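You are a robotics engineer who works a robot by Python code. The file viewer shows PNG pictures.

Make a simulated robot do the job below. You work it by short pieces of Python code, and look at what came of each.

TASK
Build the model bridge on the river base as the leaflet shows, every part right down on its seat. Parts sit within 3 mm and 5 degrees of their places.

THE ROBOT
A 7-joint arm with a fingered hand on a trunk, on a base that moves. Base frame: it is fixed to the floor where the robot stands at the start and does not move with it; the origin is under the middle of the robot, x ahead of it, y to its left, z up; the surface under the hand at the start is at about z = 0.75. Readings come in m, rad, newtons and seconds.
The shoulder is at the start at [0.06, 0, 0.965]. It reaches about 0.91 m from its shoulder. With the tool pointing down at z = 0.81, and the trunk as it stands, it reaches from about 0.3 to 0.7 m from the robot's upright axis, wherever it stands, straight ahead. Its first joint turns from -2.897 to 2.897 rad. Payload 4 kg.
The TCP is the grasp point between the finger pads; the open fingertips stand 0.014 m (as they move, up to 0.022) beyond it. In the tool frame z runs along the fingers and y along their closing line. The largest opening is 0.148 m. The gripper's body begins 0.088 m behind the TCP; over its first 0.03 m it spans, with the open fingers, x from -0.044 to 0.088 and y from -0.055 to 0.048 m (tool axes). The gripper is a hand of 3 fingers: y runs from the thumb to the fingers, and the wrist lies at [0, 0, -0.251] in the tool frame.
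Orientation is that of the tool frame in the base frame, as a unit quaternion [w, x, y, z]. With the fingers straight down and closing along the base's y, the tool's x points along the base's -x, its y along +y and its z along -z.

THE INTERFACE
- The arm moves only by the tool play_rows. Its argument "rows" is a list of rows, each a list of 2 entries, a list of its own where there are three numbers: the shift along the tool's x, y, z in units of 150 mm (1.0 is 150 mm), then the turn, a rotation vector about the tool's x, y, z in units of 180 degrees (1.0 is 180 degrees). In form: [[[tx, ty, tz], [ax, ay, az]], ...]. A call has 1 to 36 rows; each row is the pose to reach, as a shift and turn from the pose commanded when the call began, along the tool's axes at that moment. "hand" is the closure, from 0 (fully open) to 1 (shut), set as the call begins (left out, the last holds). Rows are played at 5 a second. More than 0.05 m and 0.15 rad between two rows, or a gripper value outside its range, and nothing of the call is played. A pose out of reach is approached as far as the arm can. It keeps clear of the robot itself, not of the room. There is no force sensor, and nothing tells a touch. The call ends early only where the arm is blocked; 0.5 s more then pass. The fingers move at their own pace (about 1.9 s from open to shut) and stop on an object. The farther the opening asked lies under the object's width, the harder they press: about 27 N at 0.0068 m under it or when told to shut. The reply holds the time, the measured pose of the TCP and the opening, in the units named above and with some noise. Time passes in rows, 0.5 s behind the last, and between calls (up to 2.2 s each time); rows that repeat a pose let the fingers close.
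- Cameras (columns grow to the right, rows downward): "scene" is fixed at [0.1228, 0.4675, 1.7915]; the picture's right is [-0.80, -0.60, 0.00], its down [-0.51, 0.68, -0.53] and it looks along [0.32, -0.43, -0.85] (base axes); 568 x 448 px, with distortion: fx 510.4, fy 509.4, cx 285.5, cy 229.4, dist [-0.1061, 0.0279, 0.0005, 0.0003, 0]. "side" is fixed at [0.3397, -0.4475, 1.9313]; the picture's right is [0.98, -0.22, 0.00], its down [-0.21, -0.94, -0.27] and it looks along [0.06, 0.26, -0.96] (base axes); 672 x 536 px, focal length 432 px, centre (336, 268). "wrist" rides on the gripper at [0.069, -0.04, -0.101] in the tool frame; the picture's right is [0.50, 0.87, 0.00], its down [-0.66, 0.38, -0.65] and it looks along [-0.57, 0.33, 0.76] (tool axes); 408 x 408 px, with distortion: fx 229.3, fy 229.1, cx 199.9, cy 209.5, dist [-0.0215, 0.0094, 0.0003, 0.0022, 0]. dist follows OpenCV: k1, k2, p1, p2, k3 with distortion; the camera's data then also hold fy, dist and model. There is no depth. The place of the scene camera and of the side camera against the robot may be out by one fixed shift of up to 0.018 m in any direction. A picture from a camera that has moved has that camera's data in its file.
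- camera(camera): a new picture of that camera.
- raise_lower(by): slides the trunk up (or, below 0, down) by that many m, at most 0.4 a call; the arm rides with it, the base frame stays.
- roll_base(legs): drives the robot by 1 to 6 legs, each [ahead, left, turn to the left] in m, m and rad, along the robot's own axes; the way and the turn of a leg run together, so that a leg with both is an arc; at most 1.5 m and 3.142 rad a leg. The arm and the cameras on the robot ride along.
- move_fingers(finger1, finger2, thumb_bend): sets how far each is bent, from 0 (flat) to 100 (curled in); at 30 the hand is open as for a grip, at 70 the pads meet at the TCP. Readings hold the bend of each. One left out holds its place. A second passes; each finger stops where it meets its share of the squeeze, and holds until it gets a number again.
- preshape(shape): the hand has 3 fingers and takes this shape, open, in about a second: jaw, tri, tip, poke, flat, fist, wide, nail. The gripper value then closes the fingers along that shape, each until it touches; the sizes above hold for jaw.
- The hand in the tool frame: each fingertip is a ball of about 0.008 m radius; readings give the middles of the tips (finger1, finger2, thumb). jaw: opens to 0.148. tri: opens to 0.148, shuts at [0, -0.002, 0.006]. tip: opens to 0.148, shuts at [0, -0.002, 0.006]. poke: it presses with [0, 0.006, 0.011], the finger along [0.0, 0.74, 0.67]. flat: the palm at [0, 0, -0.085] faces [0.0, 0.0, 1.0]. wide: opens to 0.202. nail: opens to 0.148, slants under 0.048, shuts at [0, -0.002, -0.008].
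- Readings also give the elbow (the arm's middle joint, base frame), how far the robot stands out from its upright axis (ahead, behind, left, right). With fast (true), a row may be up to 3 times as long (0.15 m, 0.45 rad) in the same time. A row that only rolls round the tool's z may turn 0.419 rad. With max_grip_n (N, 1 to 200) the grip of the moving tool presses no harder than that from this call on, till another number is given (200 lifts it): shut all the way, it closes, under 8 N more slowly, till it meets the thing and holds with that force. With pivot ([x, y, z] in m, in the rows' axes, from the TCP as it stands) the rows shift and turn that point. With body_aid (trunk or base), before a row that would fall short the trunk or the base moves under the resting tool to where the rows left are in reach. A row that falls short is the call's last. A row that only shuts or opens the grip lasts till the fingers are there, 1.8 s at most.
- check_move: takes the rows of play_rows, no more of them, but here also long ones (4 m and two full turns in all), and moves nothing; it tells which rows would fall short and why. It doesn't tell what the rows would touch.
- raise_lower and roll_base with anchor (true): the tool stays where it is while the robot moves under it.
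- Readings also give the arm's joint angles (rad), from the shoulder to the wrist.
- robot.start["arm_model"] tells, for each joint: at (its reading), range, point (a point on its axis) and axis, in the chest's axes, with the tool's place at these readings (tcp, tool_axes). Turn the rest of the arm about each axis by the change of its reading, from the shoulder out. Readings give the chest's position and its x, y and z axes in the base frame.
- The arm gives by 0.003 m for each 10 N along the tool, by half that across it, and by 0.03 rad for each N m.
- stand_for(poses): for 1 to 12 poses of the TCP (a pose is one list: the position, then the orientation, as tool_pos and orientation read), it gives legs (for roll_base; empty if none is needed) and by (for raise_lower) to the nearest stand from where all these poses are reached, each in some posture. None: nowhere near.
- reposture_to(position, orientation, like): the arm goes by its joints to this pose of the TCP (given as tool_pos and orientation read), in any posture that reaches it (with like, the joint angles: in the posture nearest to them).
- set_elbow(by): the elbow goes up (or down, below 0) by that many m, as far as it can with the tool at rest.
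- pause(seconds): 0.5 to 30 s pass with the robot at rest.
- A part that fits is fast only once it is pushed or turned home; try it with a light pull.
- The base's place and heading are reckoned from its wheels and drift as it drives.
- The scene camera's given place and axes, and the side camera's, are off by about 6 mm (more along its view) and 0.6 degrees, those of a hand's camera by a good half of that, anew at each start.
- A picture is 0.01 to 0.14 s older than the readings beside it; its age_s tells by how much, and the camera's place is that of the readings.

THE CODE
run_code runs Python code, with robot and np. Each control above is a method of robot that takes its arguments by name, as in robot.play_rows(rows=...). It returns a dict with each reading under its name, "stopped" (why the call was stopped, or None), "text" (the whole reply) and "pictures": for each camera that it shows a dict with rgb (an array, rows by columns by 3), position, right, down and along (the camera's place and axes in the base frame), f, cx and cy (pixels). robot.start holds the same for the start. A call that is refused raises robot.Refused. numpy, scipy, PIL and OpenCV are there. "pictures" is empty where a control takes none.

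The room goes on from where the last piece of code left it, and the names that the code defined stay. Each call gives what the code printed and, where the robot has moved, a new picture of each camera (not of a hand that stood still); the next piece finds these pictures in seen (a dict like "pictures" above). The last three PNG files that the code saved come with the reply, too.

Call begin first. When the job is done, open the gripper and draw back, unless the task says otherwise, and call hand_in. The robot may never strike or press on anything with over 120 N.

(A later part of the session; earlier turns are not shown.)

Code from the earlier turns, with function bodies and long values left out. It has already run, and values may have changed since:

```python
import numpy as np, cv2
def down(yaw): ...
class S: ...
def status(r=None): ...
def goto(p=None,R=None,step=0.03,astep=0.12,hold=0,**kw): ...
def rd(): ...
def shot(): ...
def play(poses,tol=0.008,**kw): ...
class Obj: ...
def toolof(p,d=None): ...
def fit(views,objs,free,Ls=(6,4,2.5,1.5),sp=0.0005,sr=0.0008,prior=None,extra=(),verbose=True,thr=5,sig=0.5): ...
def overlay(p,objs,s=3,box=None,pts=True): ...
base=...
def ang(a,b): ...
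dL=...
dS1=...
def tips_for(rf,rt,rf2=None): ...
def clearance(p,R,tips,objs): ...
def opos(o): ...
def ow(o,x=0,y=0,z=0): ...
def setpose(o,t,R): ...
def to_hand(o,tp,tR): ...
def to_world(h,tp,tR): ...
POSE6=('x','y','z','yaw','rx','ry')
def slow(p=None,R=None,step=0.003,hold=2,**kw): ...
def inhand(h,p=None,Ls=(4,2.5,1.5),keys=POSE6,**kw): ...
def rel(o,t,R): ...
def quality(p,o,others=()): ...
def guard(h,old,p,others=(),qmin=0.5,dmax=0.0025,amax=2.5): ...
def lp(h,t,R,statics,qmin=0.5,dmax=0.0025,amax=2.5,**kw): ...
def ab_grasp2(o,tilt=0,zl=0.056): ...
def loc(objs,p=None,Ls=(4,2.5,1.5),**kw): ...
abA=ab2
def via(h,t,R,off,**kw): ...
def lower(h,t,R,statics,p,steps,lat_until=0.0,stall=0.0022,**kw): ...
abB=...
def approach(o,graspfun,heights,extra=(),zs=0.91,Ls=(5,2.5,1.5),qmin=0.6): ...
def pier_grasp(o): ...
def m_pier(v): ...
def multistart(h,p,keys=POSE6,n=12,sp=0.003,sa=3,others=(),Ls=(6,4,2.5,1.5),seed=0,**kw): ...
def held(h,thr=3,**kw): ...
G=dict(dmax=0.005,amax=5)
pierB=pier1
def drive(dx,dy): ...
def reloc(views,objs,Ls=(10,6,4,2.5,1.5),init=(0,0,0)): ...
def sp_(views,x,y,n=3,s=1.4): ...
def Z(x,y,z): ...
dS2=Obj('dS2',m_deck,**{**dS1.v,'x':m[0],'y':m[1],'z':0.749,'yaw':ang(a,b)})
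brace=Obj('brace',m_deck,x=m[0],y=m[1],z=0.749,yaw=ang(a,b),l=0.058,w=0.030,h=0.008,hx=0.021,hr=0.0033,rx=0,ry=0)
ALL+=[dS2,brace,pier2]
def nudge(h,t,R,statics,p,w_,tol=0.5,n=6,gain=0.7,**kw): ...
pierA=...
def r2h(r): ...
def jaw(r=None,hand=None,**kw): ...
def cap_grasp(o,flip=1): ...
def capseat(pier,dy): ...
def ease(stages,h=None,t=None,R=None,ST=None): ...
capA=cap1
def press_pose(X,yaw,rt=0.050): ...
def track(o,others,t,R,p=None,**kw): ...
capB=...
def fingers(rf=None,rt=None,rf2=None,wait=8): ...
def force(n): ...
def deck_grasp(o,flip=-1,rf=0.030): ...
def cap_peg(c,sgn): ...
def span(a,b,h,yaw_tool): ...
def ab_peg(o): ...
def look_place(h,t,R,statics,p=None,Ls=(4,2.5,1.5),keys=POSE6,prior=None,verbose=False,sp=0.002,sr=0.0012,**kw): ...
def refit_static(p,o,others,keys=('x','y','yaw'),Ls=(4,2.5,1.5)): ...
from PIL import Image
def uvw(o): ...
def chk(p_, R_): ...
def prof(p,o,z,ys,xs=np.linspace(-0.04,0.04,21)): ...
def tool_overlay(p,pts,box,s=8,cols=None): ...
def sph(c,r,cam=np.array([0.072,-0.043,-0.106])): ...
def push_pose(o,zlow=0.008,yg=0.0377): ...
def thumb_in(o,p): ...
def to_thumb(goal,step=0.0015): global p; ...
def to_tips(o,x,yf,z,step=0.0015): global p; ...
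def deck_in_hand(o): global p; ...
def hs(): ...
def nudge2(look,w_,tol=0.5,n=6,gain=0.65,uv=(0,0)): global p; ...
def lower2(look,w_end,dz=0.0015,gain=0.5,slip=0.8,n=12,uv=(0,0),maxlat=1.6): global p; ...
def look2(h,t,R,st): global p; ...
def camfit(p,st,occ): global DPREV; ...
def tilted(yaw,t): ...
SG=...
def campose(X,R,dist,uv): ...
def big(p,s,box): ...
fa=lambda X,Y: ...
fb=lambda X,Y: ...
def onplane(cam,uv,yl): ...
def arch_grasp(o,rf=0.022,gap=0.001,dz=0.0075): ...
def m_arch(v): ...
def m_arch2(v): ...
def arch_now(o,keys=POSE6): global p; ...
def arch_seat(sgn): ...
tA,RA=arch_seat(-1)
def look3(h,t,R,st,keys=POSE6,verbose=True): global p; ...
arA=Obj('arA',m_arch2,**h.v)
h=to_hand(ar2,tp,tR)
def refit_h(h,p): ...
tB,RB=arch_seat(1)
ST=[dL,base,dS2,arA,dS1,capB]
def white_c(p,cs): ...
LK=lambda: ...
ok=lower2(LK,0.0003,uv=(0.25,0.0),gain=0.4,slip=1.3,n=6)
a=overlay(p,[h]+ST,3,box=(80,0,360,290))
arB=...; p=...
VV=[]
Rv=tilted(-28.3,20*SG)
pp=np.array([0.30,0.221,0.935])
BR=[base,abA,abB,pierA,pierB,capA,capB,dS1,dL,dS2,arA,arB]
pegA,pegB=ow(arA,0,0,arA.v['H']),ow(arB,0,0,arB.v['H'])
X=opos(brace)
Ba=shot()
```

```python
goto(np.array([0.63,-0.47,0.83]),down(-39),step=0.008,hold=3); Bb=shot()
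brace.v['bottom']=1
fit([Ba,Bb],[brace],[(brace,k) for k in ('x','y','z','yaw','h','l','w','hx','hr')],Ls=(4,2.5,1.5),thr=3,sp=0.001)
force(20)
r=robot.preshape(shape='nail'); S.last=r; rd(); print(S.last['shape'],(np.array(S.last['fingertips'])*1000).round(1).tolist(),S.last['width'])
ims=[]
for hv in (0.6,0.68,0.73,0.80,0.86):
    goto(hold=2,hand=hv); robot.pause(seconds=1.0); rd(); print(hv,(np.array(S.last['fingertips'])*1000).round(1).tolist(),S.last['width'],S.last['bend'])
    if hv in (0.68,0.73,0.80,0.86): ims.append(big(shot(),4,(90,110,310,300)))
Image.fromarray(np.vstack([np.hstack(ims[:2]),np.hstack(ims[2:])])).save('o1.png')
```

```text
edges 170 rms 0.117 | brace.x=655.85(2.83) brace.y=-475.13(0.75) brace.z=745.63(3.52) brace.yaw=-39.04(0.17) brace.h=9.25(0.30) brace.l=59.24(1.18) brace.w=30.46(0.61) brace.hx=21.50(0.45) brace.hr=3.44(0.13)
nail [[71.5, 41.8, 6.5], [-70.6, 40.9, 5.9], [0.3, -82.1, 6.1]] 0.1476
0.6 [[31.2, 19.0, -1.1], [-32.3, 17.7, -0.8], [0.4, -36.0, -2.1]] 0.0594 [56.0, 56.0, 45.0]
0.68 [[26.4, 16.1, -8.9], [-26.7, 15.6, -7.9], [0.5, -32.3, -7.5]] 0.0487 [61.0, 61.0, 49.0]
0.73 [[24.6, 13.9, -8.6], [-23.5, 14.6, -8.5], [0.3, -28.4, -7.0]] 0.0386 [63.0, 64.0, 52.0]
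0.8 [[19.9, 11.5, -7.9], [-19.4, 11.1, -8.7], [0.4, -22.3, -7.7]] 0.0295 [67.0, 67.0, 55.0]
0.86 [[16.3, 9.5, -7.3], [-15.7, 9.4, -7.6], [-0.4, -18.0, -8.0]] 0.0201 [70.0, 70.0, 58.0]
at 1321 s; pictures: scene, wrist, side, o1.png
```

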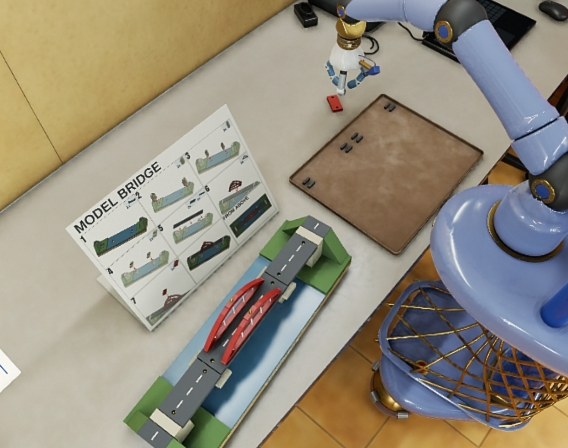

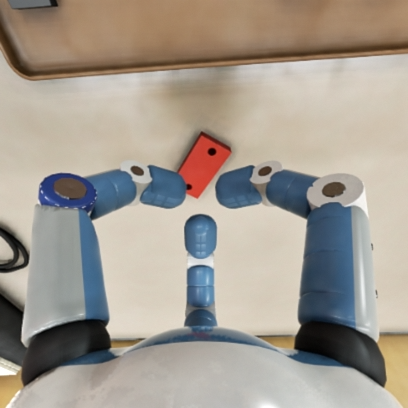

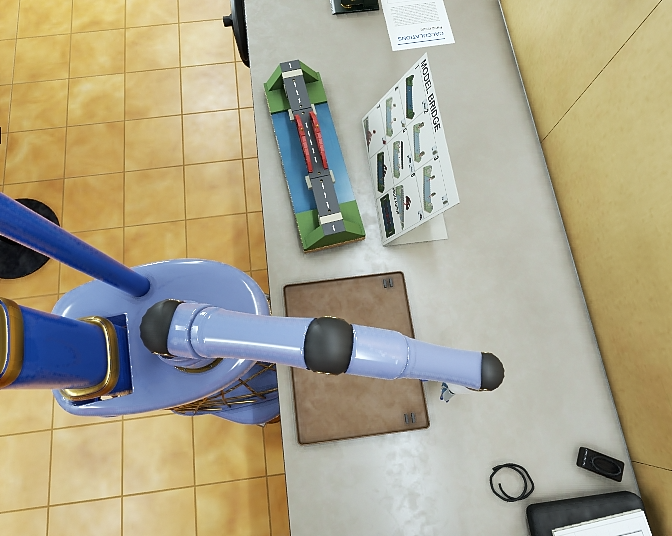

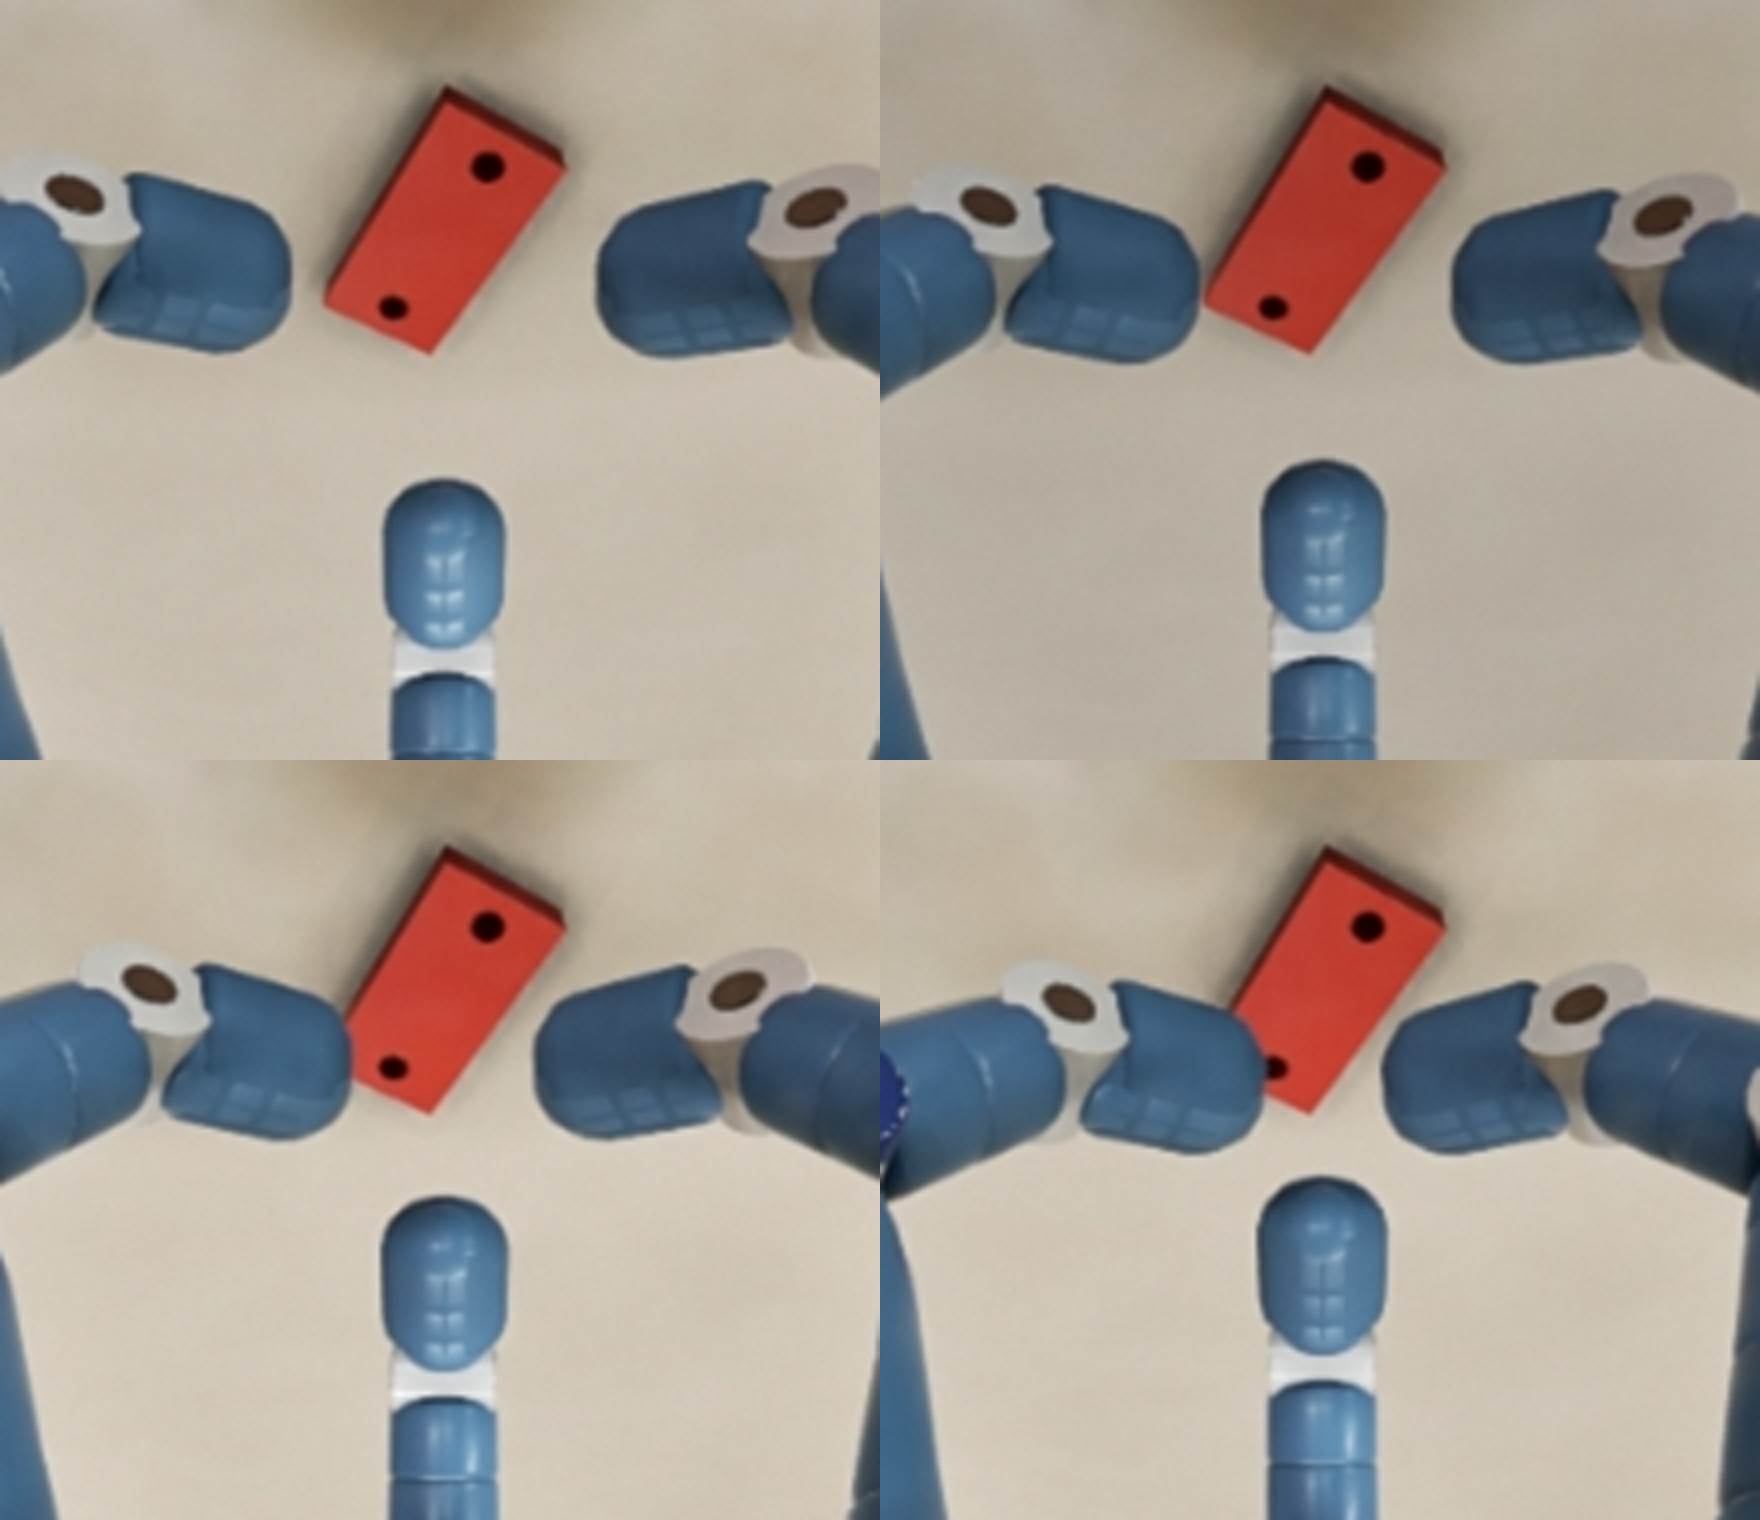

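```python
r=robot.preshape(shape='jaw'); S.last=r; rd()
force(8); fingers(0.022,0.043); robot.pause(seconds=1.5); rd(); print(S.last['shape'],(np.array(S.last['fingertips'])*1000).round(1).tolist())
brace.v.update(l=0.058,w=0.030,h=0.009,hx=0.021,z=0.749,x=0.653,y=-0.4755)
goto(np.array([0.655,-0.465,0.80]),down(-39),step=0.006,hold=3); Bc=shot()
fit([Ba,Bb,Bc],[brace],[(brace,k) for k in ('x','y','z','yaw','h','w','hx','hr')],Ls=(4,2.5,1.5),thr=3,sp=0.001)
goto(S.p,down(brace.v['yaw']),hold=2)
p=shot(); fit([p],[brace],[],sp=0.002,sr=0.0008,Ls=(4,2.5,1.5),thr=3,verbose=False); print(thumb_in(brace,p).round(1).tolist())
to_tips(brace,0,24.5,28,0.003)
to_tips(brace,0,24.0,17,0.002)
Image.fromarray(overlay(p,[brace],5,box=(100,100,300,290))).save('o1.png')
```

```text
fingers r mm [23.8 22.2 43.2] z [5.9 5.8 5.8] bend [62.0, 62.0, 51.0] waited 7
fingers [[20.2, 12.5, 5.9], [-19.1, 11.3, 5.8], [0.5, -43.2, 5.8]]
edges 280 rms 0.129 | brace.x=652.43(0.66) brace.y=-474.83(0.59) brace.z=748.71(0.80) brace.yaw=-39.00(0.13) brace.h=9.15(0.23) brace.w=29.80(0.11) brace.hx=21.05(0.12) brace.hr=3.48(0.08)
[[-24.4, 19.5, 45.5], [14.9, 18.4, 45.5], [-4.6, -36.1, 45.6]]
[[-20.6, 26.6, 26.7], [18.7, 25.5, 26.7], [-0.7, -29.0, 26.8]] [-0.8  1.2 -0.1]
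t 1334.0 pos [ 0.6612 -0.4628  0.7829] err mm [-1.   0.9  0.4] rot err deg [0.04 0.11 0.21] w 0.0431 bend [62.0, 62.0, 51.0] stopped None
[[-19.4, 23.6, 17.5], [19.9, 22.4, 17.5], [0.4, -32.1, 17.6]] [ 0.1 -0.3 -0.6]
t 1335.5 pos [ 0.6598 -0.4667  0.7733] err mm [-1.8 -0.8  0.6] rot err deg [0.04 0.11 0.21] w 0.0431 bend [62.0, 62.0, 51.0] stopped None
at 1336 s; pictures: scene, wrist, side, o1.png
```

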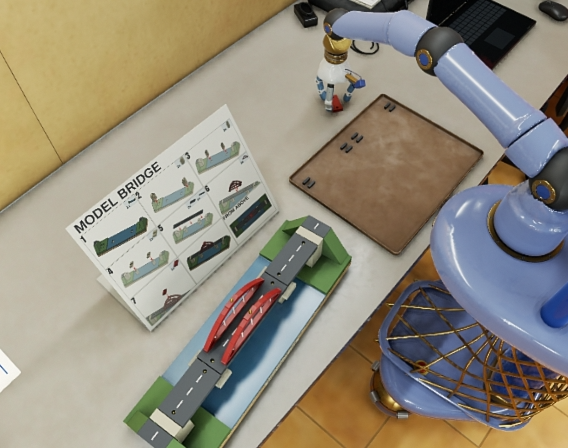

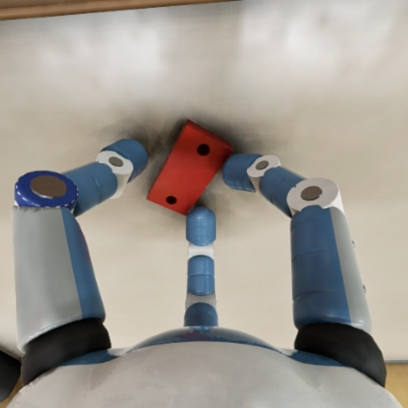

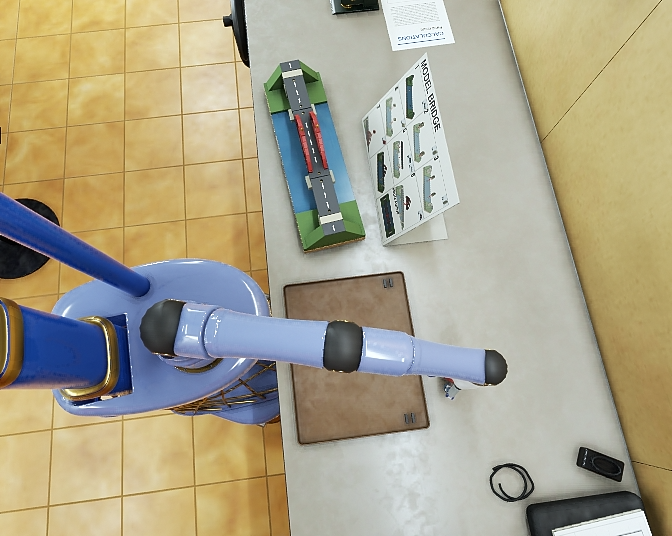

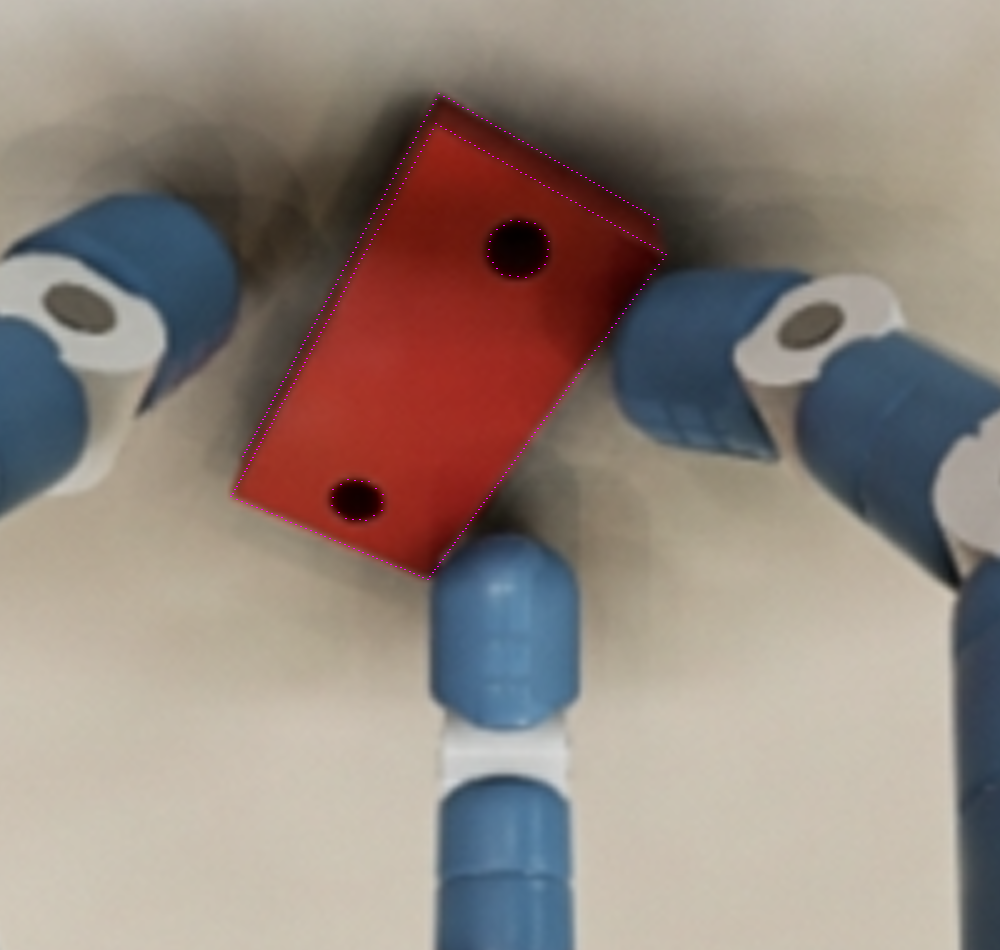

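```python
fingers(None,0.037)
p=shot(); fit([p],[brace],[],sp=0.002,sr=0.0008,Ls=(4,2.5,1.5),thr=3,verbose=False)
to_tips(brace,0,23.8,12,0.001)
for k in range(3):
    slow(S.p+[0,0,-0.0011],step=0.001)
    p=shot(); fit([p],[brace],[],sp=0.002,sr=0.0008,Ls=(4,2.5,1.5),thr=3,verbose=False); c=thumb_in(brace,p); print(c.round(1).tolist(),'cmd-true',((S.p-toolof(p,p['d'])[0])*1000).round(1))
    if c[:,2].mean()<9.6: break
Image.fromarray(overlay(p,[brace],5,box=(100,100,300,290))).save('o1.png')
```

```text
fingers r mm [23.8 22.2 38.3] z [5.9 5.8 5.1] bend [62.0, 62.0, 54.0] waited 1
[[-20.1, 24.2, 12.6], [19.2, 23.1, 12.6], [-0.2, -26.5, 13.4]] [0.6 0.  0. ]
t 1338.6 pos [ 0.6592 -0.4651  0.7686] err mm [-2.5  0.1  1.6] rot err deg [0.04 0.11 0.21] w 0.038 bend [62.0, 62.0, 54.0] stopped None
[[-20.1, 24.1, 11.5], [19.2, 23.0, 11.6], [-0.2, -26.6, 12.2]] cmd-true [ 1.9  0.7 -0.2]
[[-19.8, 23.1, 10.5], [19.2, 23.3, 10.0], [-0.3, -26.3, 10.8]] cmd-true [1.7 0.4 0.3]
[[-19.6, 23.4, 10.2], [19.4, 23.7, 9.7], [-0.0, -26.0, 10.5]] cmd-true [ 1.3  0.3 -0.5]
at 1342 s; pictures: scene, wrist, side, o1.png
```

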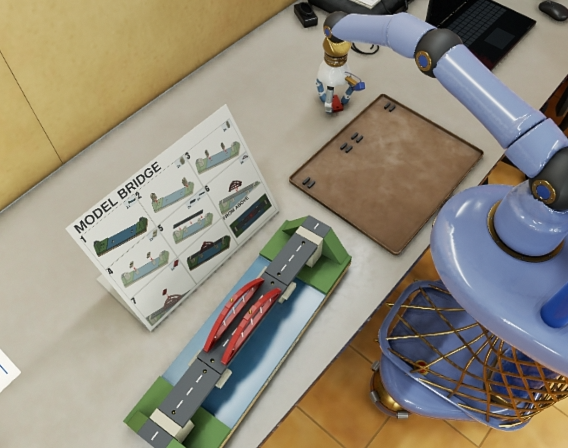

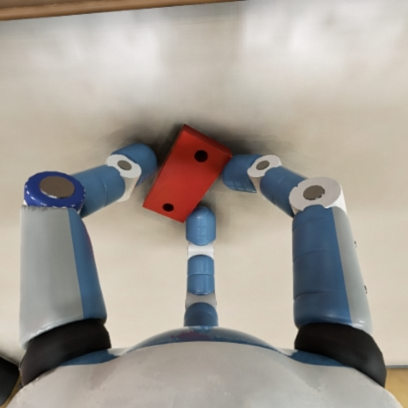

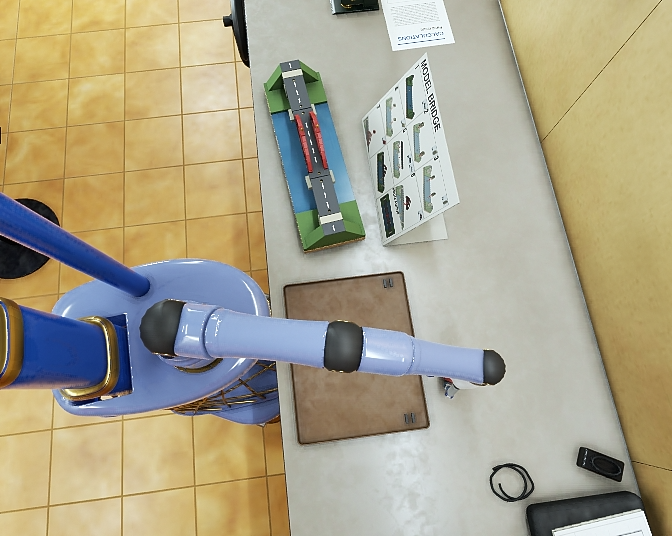

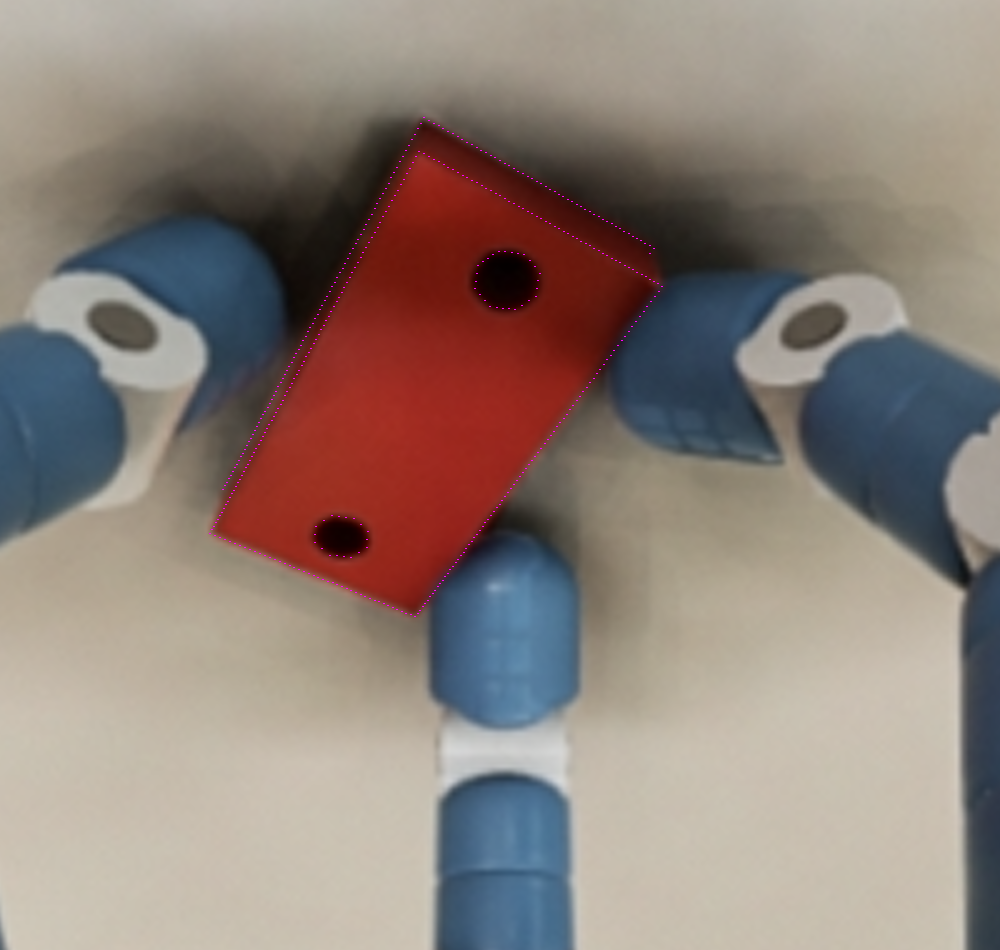

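```python
force(7); fingers(None,0.015); robot.pause(seconds=1.0); rd()
deck_in_hand(brace)
tp,tR=toolof(p,p['d']); h=to_hand(brace,tp,tR); print((opos(h)*1000).round(1))
a=overlay(p,[brace],4,box=(100,100,300,290))
slow(S.p+[0,0,0.005],step=0.001); robot.pause(seconds=1.0); rd()
p=inhand(h,thr=3,Ls=(6,4,2.5,1.5),verbose=False); hs()
Image.fromarray(np.hstack([a,overlay(p,[h],4,box=(100,100,300,290))])).save('o1.png')
```

```text
fingers r mm [22.8 22.2 34.2] z [6.5 5.8 9.9] bend [62.0, 62.0, 59.0] waited 2
deck in tool [  0.3 -12.5  18.3] yaw -38.86 tips [[19.8, 11.4, 6.5], [-19.1, 11.3, 5.8], [-0.6, -34.2, 9.9]] [62.0, 62.0, 59.0]
[ -0.3 -12.5 -18.3]
inhand [ -0.3  -9.  -20.7] [ 0.5  -0.42  0.16] q 0.86 [[20.0, 11.7, 7.0], [-20.8, 11.1, 6.0], [0.4, -30.2, 10.4]]
at 1349 s; pictures: scene, wrist, side, o1.png
```

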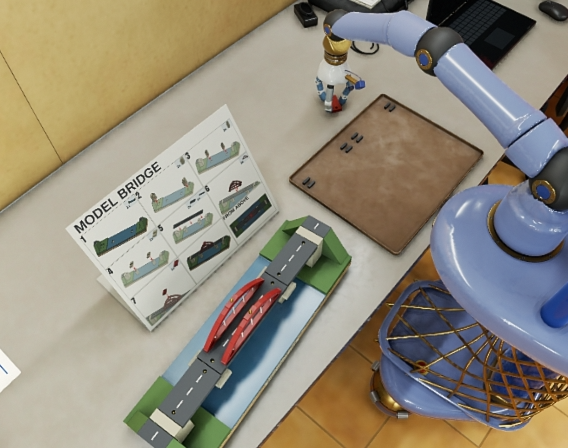

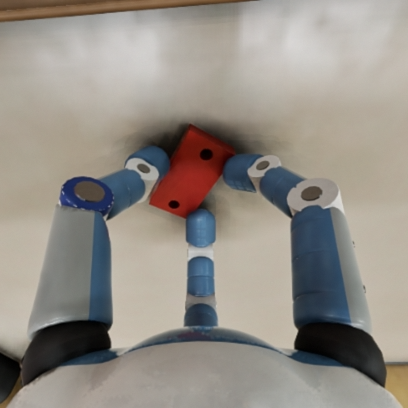

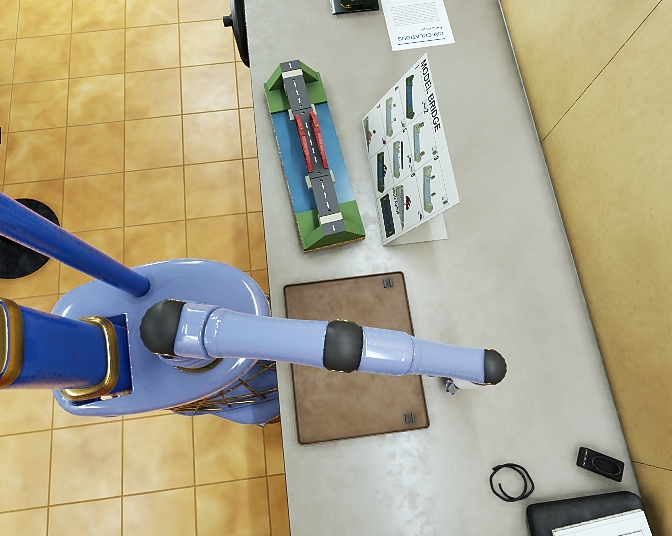

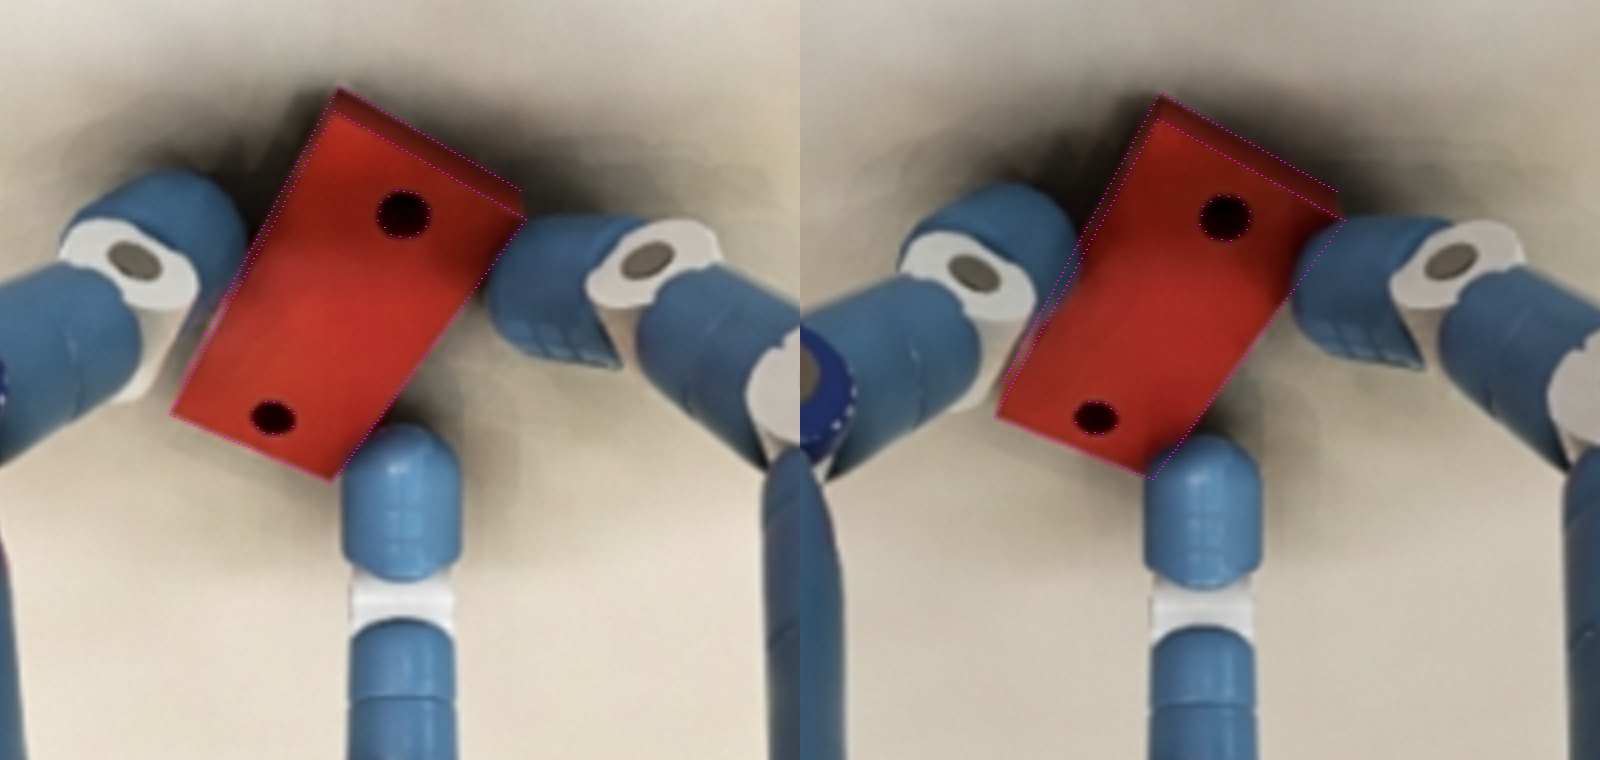

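```python
status()
fingers(None,0.039); robot.pause(seconds=1.0); rd(); print((np.array(S.last['fingertips'])*1000).round(1).tolist())
brace.v.update(z=0.7487,rx=0.0,ry=0.0)
o_=to_world(h,*toolof(p)); brace.v.update(x=o_.v['x'],y=o_.v['y'],yaw=o_.v['yaw'])
p=shot(); fit([p],[brace],[(brace,k) for k in ('x','y','yaw')],Ls=(6,4,2.5,1.5),thr=3,sp=0.001); print(thumb_in(brace,p).round(1).tolist(),quality(p,brace))
Image.fromarray(overlay(p,[brace],4,box=(100,100,300,290))).save('o1.png')
```

```text
t 1348.9 pos [ 0.6581 -0.4659  0.7704] err mm [-3.6 -0.7  1.7] rot err deg [0.15 0.07 0.21] w 0.0315 bend [62.0, 61.0, 63.0] stopped None
fingers r mm [23.  23.6 40.7] z [6.5 6.  6.5] bend [62.0, 62.0, 53.0] waited 2
[[20.0, 11.4, 6.5], [-20.4, 11.8, 6.0], [0.3, -40.7, 6.5]]
edges 107 rms 0.183 | brace.x=651.26(1.02) brace.y=-473.28(1.01) brace.yaw=-39.02(0.21)
[[-19.6, 21.9, 14.2], [20.8, 22.4, 14.6], [0.2, -30.1, 14.2]] 0.7966101694915254
at 1353 s; pictures: scene, wrist, side, o1.png
```

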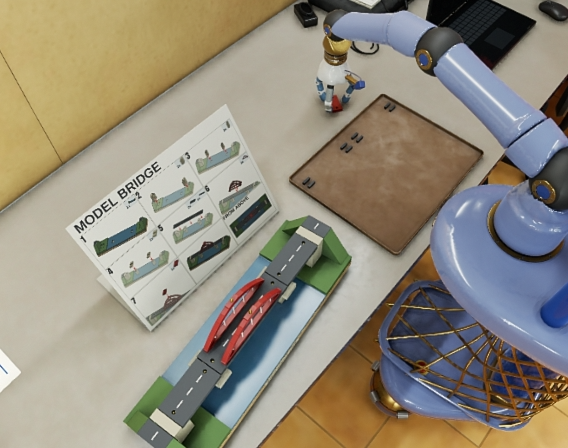

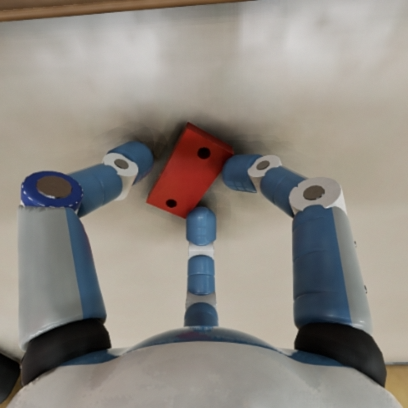

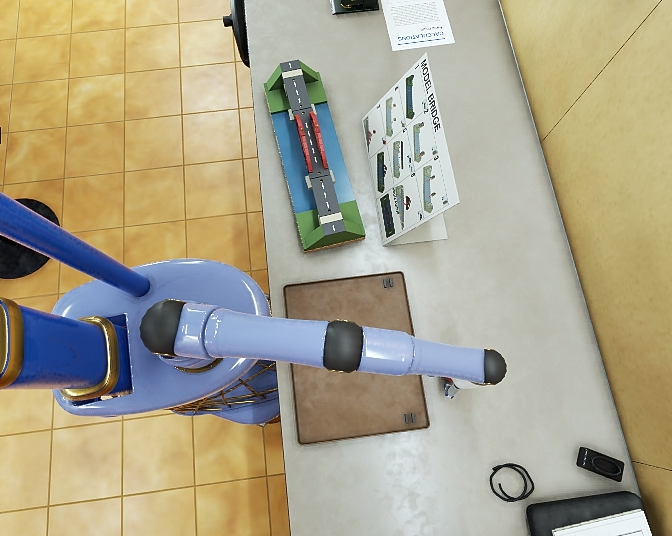

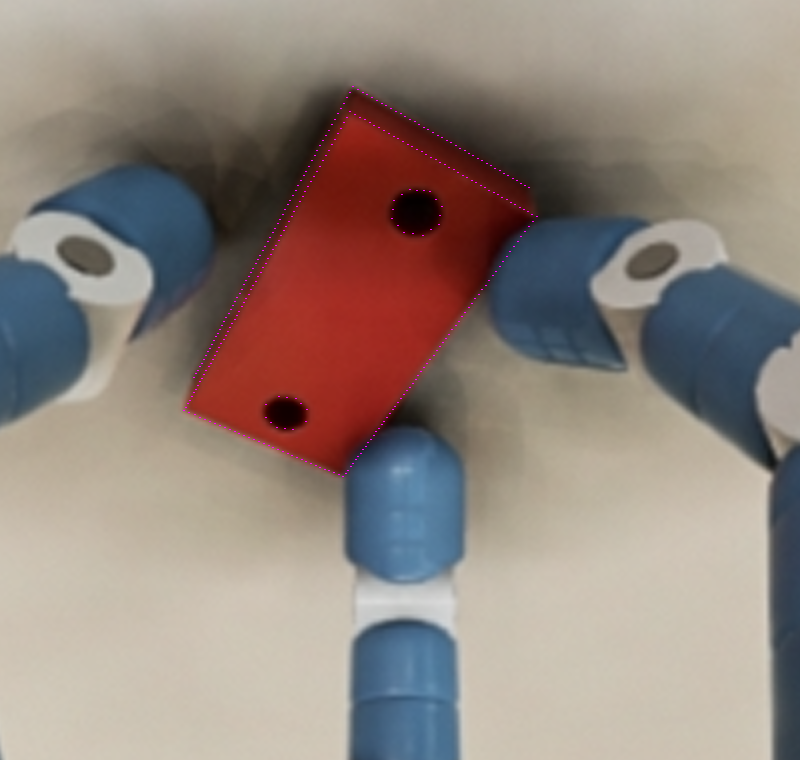

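```python
to_tips(brace,0,23.2,11.2,0.001)
c=thumb_in(brace,p)
if c[:,2].mean()>11.5: to_tips(brace,0,23.0,11.0,0.001)
fingers(None,0.034); deck_in_hand(brace); print(thumb_in(brace,p).round(1).tolist())
fingers(None,0.030); deck_in_hand(brace); print(thumb_in(brace,p).round(1).tolist())
Image.fromarray(overlay(p,[brace],4,box=(100,100,300,290))).save('o1.png')
```

```text
[[-19.3, 23.9, 10.4], [21.1, 24.3, 10.9], [0.4, -28.2, 10.6]] [-0.3  1.7 -1.3]
t 1354.0 pos [ 0.6593 -0.4626  0.7658] err mm [-2.6  1.4  0.2] rot err deg [0.15 0.07 0.21] w 0.0398 bend [62.0, 62.0, 53.0] stopped None
fingers r mm [23.  23.6 36.1] z [6.5 6.  6.4] bend [62.0, 62.0, 55.0] waited 1
deck in tool [  0.6 -12.5  17.3] yaw -38.94 tips [[20.0, 11.4, 6.5], [-20.4, 11.8, 6.0], [-0.1, -36.1, 6.4]] [62.0, 62.0, 55.0]
[[-19.4, 23.9, 10.7], [21.0, 24.3, 11.2], [0.7, -23.6, 11.0]]
fingers r mm [21.3 23.1 31.3] z [6.8 5.5 6.4] bend [62.0, 62.0, 58.0] waited 2
deck in tool [  0.2 -10.4  17. ] yaw -39.8 tips [[18.5, 10.5, 6.8], [-20.3, 11.0, 5.5], [-0.9, -31.3, 6.4]] [62.0, 62.0, 58.0]
[[-18.6, 20.7, 10.2], [20.2, 21.7, 11.4], [1.4, -20.8, 10.7]]
at 1358 s; pictures: scene, wrist, side, o1.png
```

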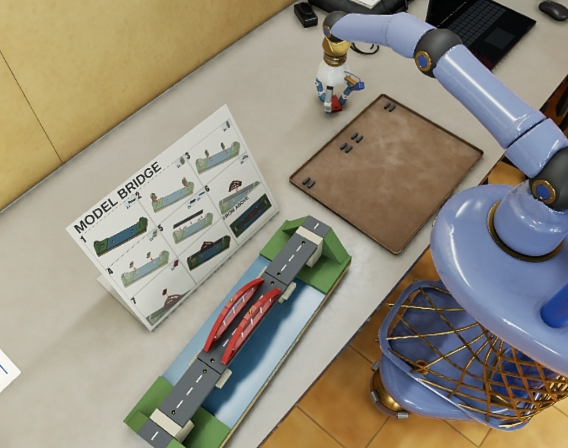

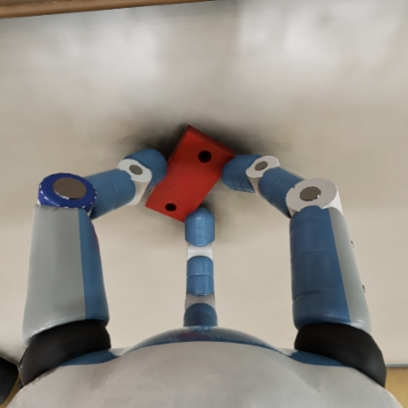

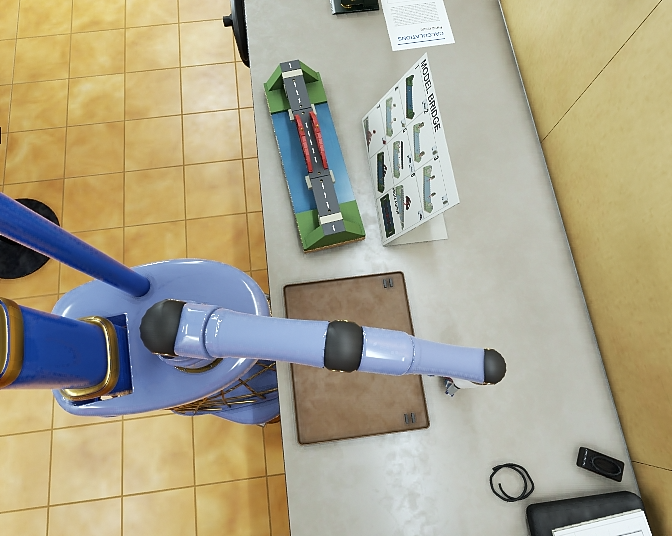

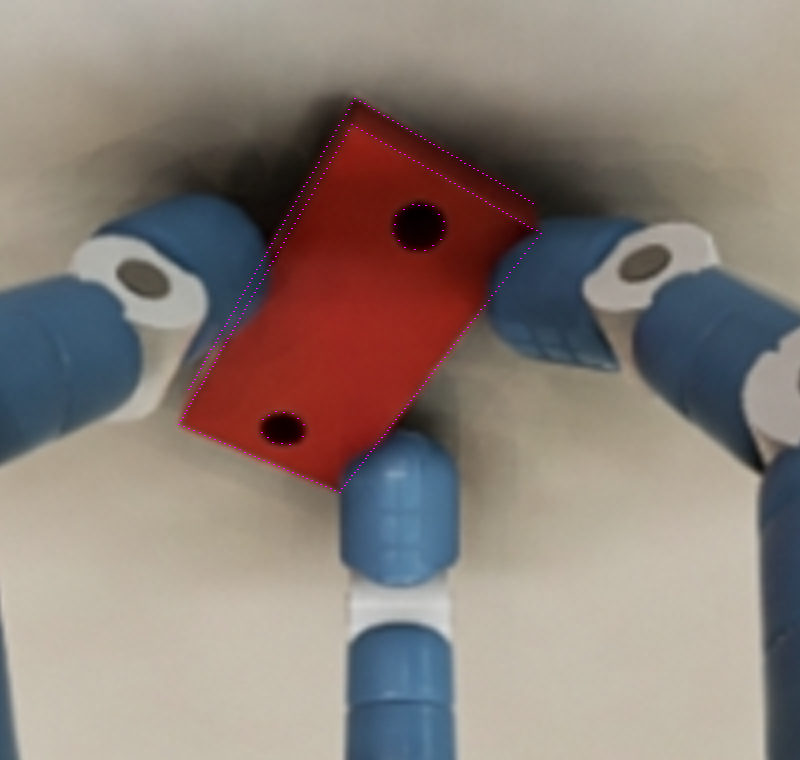

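```python
slow(S.p+[0,0,-0.0006],step=0.001)
fingers(None,0.018); robot.pause(seconds=1.0); rd()
deck_in_hand(brace)
tp,tR=toolof(p,p['d']); h=to_hand(brace,tp,tR); print((opos(h)*1000).round(1))
slow(S.p+[0,0,0.006],step=0.001); robot.pause(seconds=1.0); rd()
p=inhand(h,thr=3,Ls=(6,4,2.5,1.5),verbose=False); hs(); a=overlay(p,[h],4,box=(100,100,300,290)); print('brace z',opos(to_world(h,*toolof(p)))[2])
P0=S.p.copy()
play([(P0+d,S.R) for d in ([-0.004,0,0.003],[0.002,0,0],[0,0.004,0.003],[0,-0.004,0],[0,0,0.004],[0,0,0],[0,0,0])]); robot.pause(seconds=8.0); rd()
p=inhand(h,thr=3,verbose=False); hs()
Image.fromarray(np.hstack([a,overlay(p,[h],4,box=(100,100,300,290))])).save('o1.png')
```

```text
fingers r mm [22.9 23.1 31.1] z [7.3 6.7 8.4] bend [62.0, 62.0, 60.0] waited 3
deck in tool [  0.7 -10.2  17.6] yaw -38.89 tips [[19.6, 11.8, 7.3], [-19.6, 12.3, 6.7], [-0.1, -31.1, 8.4]] [62.0, 62.0, 60.0]
[ -0.7 -10.2 -17.6]
inhand [ -1.4 -10.5 -17.3] [0.56 1.73 2.05] q 0.85 [[19.6, 11.0, 6.6], [-19.6, 12.3, 6.7], [0.1, -30.6, 9.7]]
brace z 0.7551329891904703
inhand [ -1.2 -10.5 -17.5] [0.44 1.41 1.9 ] q 0.85 [[19.6, 11.0, 6.6], [-19.6, 12.3, 6.7], [0.1, -30.6, 9.7]]
at 1376 s; pictures: scene, wrist, side, o1.png
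```

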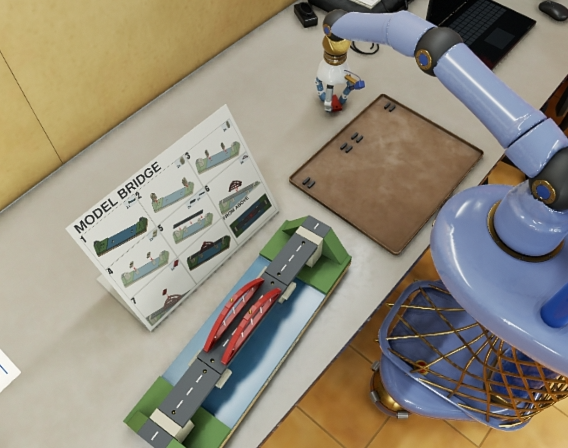

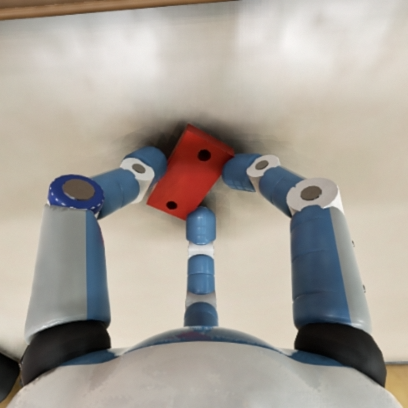

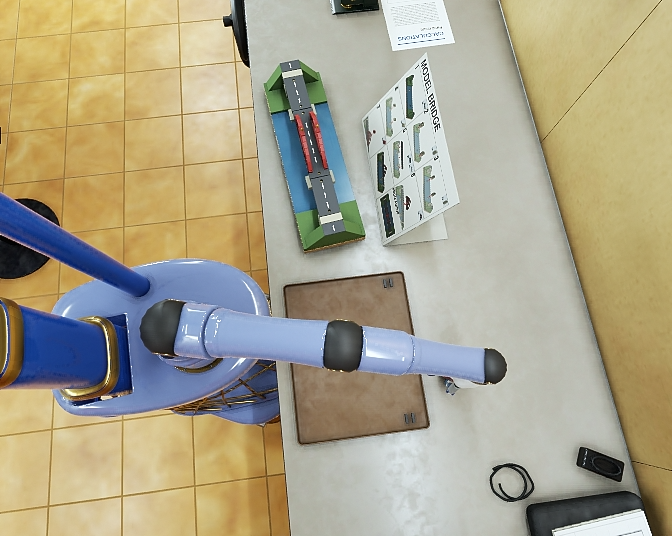

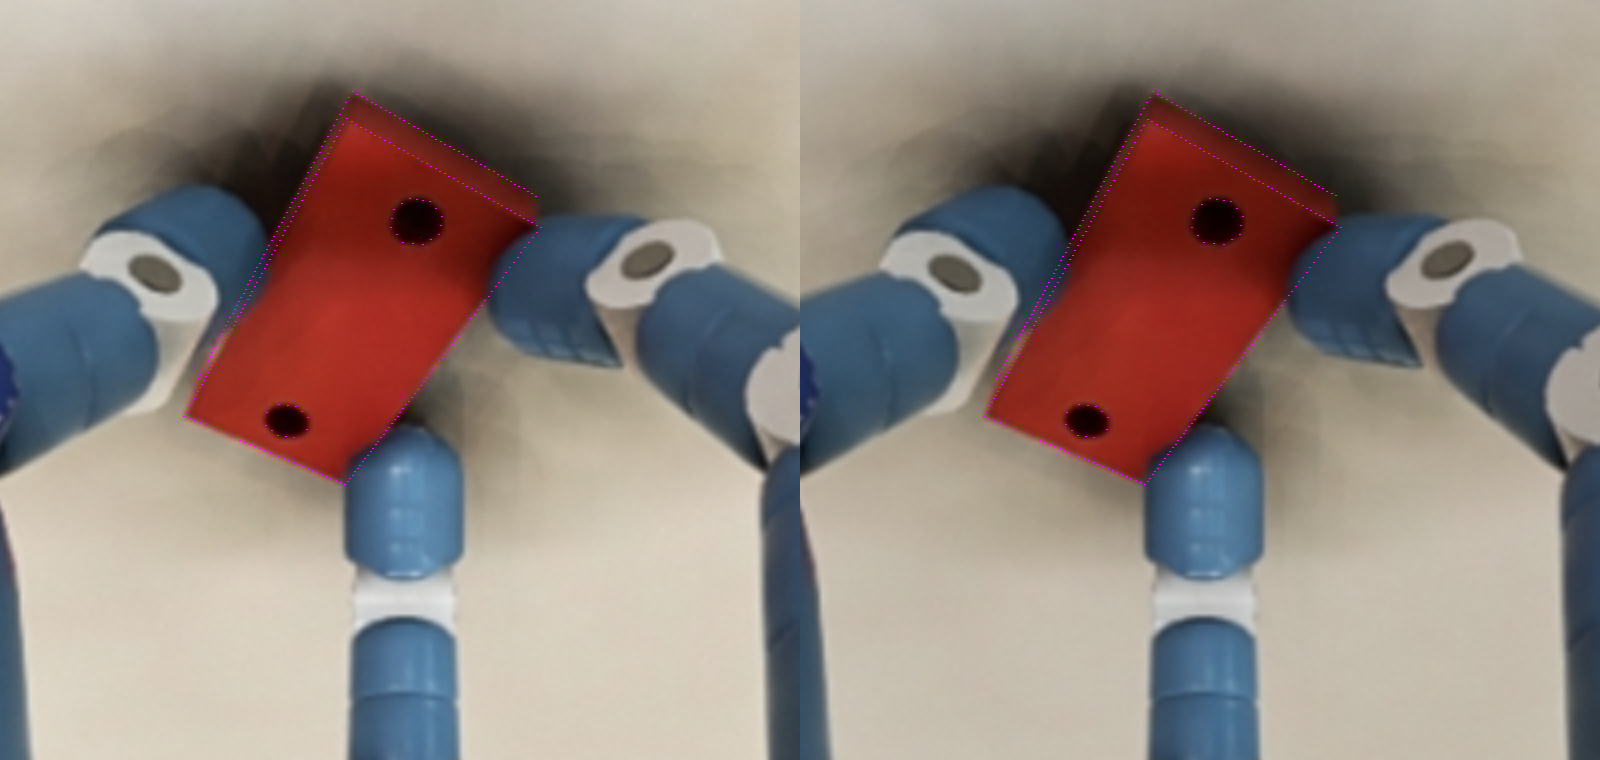

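```python
if brace in ALL: ALL.remove(brace)
goto(S.p+[-0.01,0,0.03],S.R,step=0.004,hold=0)
goto(np.array([0.62,-0.46,0.84]),S.R,step=0.008,hold=2)
p=held(h,**G); hs(); H1=p
goto(np.array([0.50,-0.33,0.86]),down(-20),step=0.010,astep=0.04,hold=2)
p=held(h,**G); hs(); H2=p
goto(np.array([0.42,-0.22,0.975]),down(2.6),step=0.010,astep=0.04,hold=2)
p=held(h,**G); hs(); H3=p
fit([H1,H2,H3],[h],[(h,k) for k in POSE6],Ls=(2,1.3),thr=3)
Image.fromarray(np.hstack([overlay(q,[h],7,box=(130,110,250,235)) for q in (H1,H3)])).save('o1.png')
```

```text
edges 90 rms 0.256 | braceH.x=-0.94(0.27) braceH.y=-10.36(0.16) braceH.z=-17.93(0.45) braceH.yaw=0.39(0.23) braceH.rx=1.71(0.73) braceH.ry=1.77(0.51)
  fit quality 0.86 shift 0.6 mm 0.3 deg
inhand [ -0.9 -10.4 -17.9] [0.39 1.71 1.77] q 0.86 [[19.6, 11.0, 6.6], [-19.6, 12.3, 6.7], [0.1, -30.6, 9.7]]
edges 91 rms 0.253 | braceH.x=-0.87(0.27) braceH.y=-10.11(0.16) braceH.z=-18.04(0.46) braceH.yaw=0.94(0.29) braceH.rx=3.09(0.95) braceH.ry=1.39(0.50)
  fit quality 0.84 shift 0.3 mm 1.5 deg
inhand [ -0.9 -10.1 -18. ] [0.94 3.09 1.39] q 0.84 [[19.6, 11.0, 6.6], [-19.6, 12.3, 6.7], [0.1, -30.6, 9.7]]
edges 91 rms 0.254 | braceH.x=-1.14(0.26) braceH.y=-10.23(0.17) braceH.z=-17.50(0.43) braceH.yaw=1.40(0.23) braceH.rx=5.03(0.81) braceH.ry=2.11(0.44)
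  fit quality 0.89 shift 0.6 mm 2.1 deg
inhand [ -1.1 -10.2 -17.5] [1.4  5.03 2.11] q 0.89 [[19.6, 11.0, 6.6], [-19.6, 12.3, 6.7], [0.1, -30.6, 9.7]]
edges 269 rms 0.252 | braceH.x=-1.10(0.16) braceH.y=-10.17(0.11) braceH.z=-17.59(0.27) braceH.yaw=1.48(0.14) braceH.rx=5.10(0.48) braceH.ry=1.95(0.29)
at 1388 s; pictures: scene, wrist, side, o1.png
```

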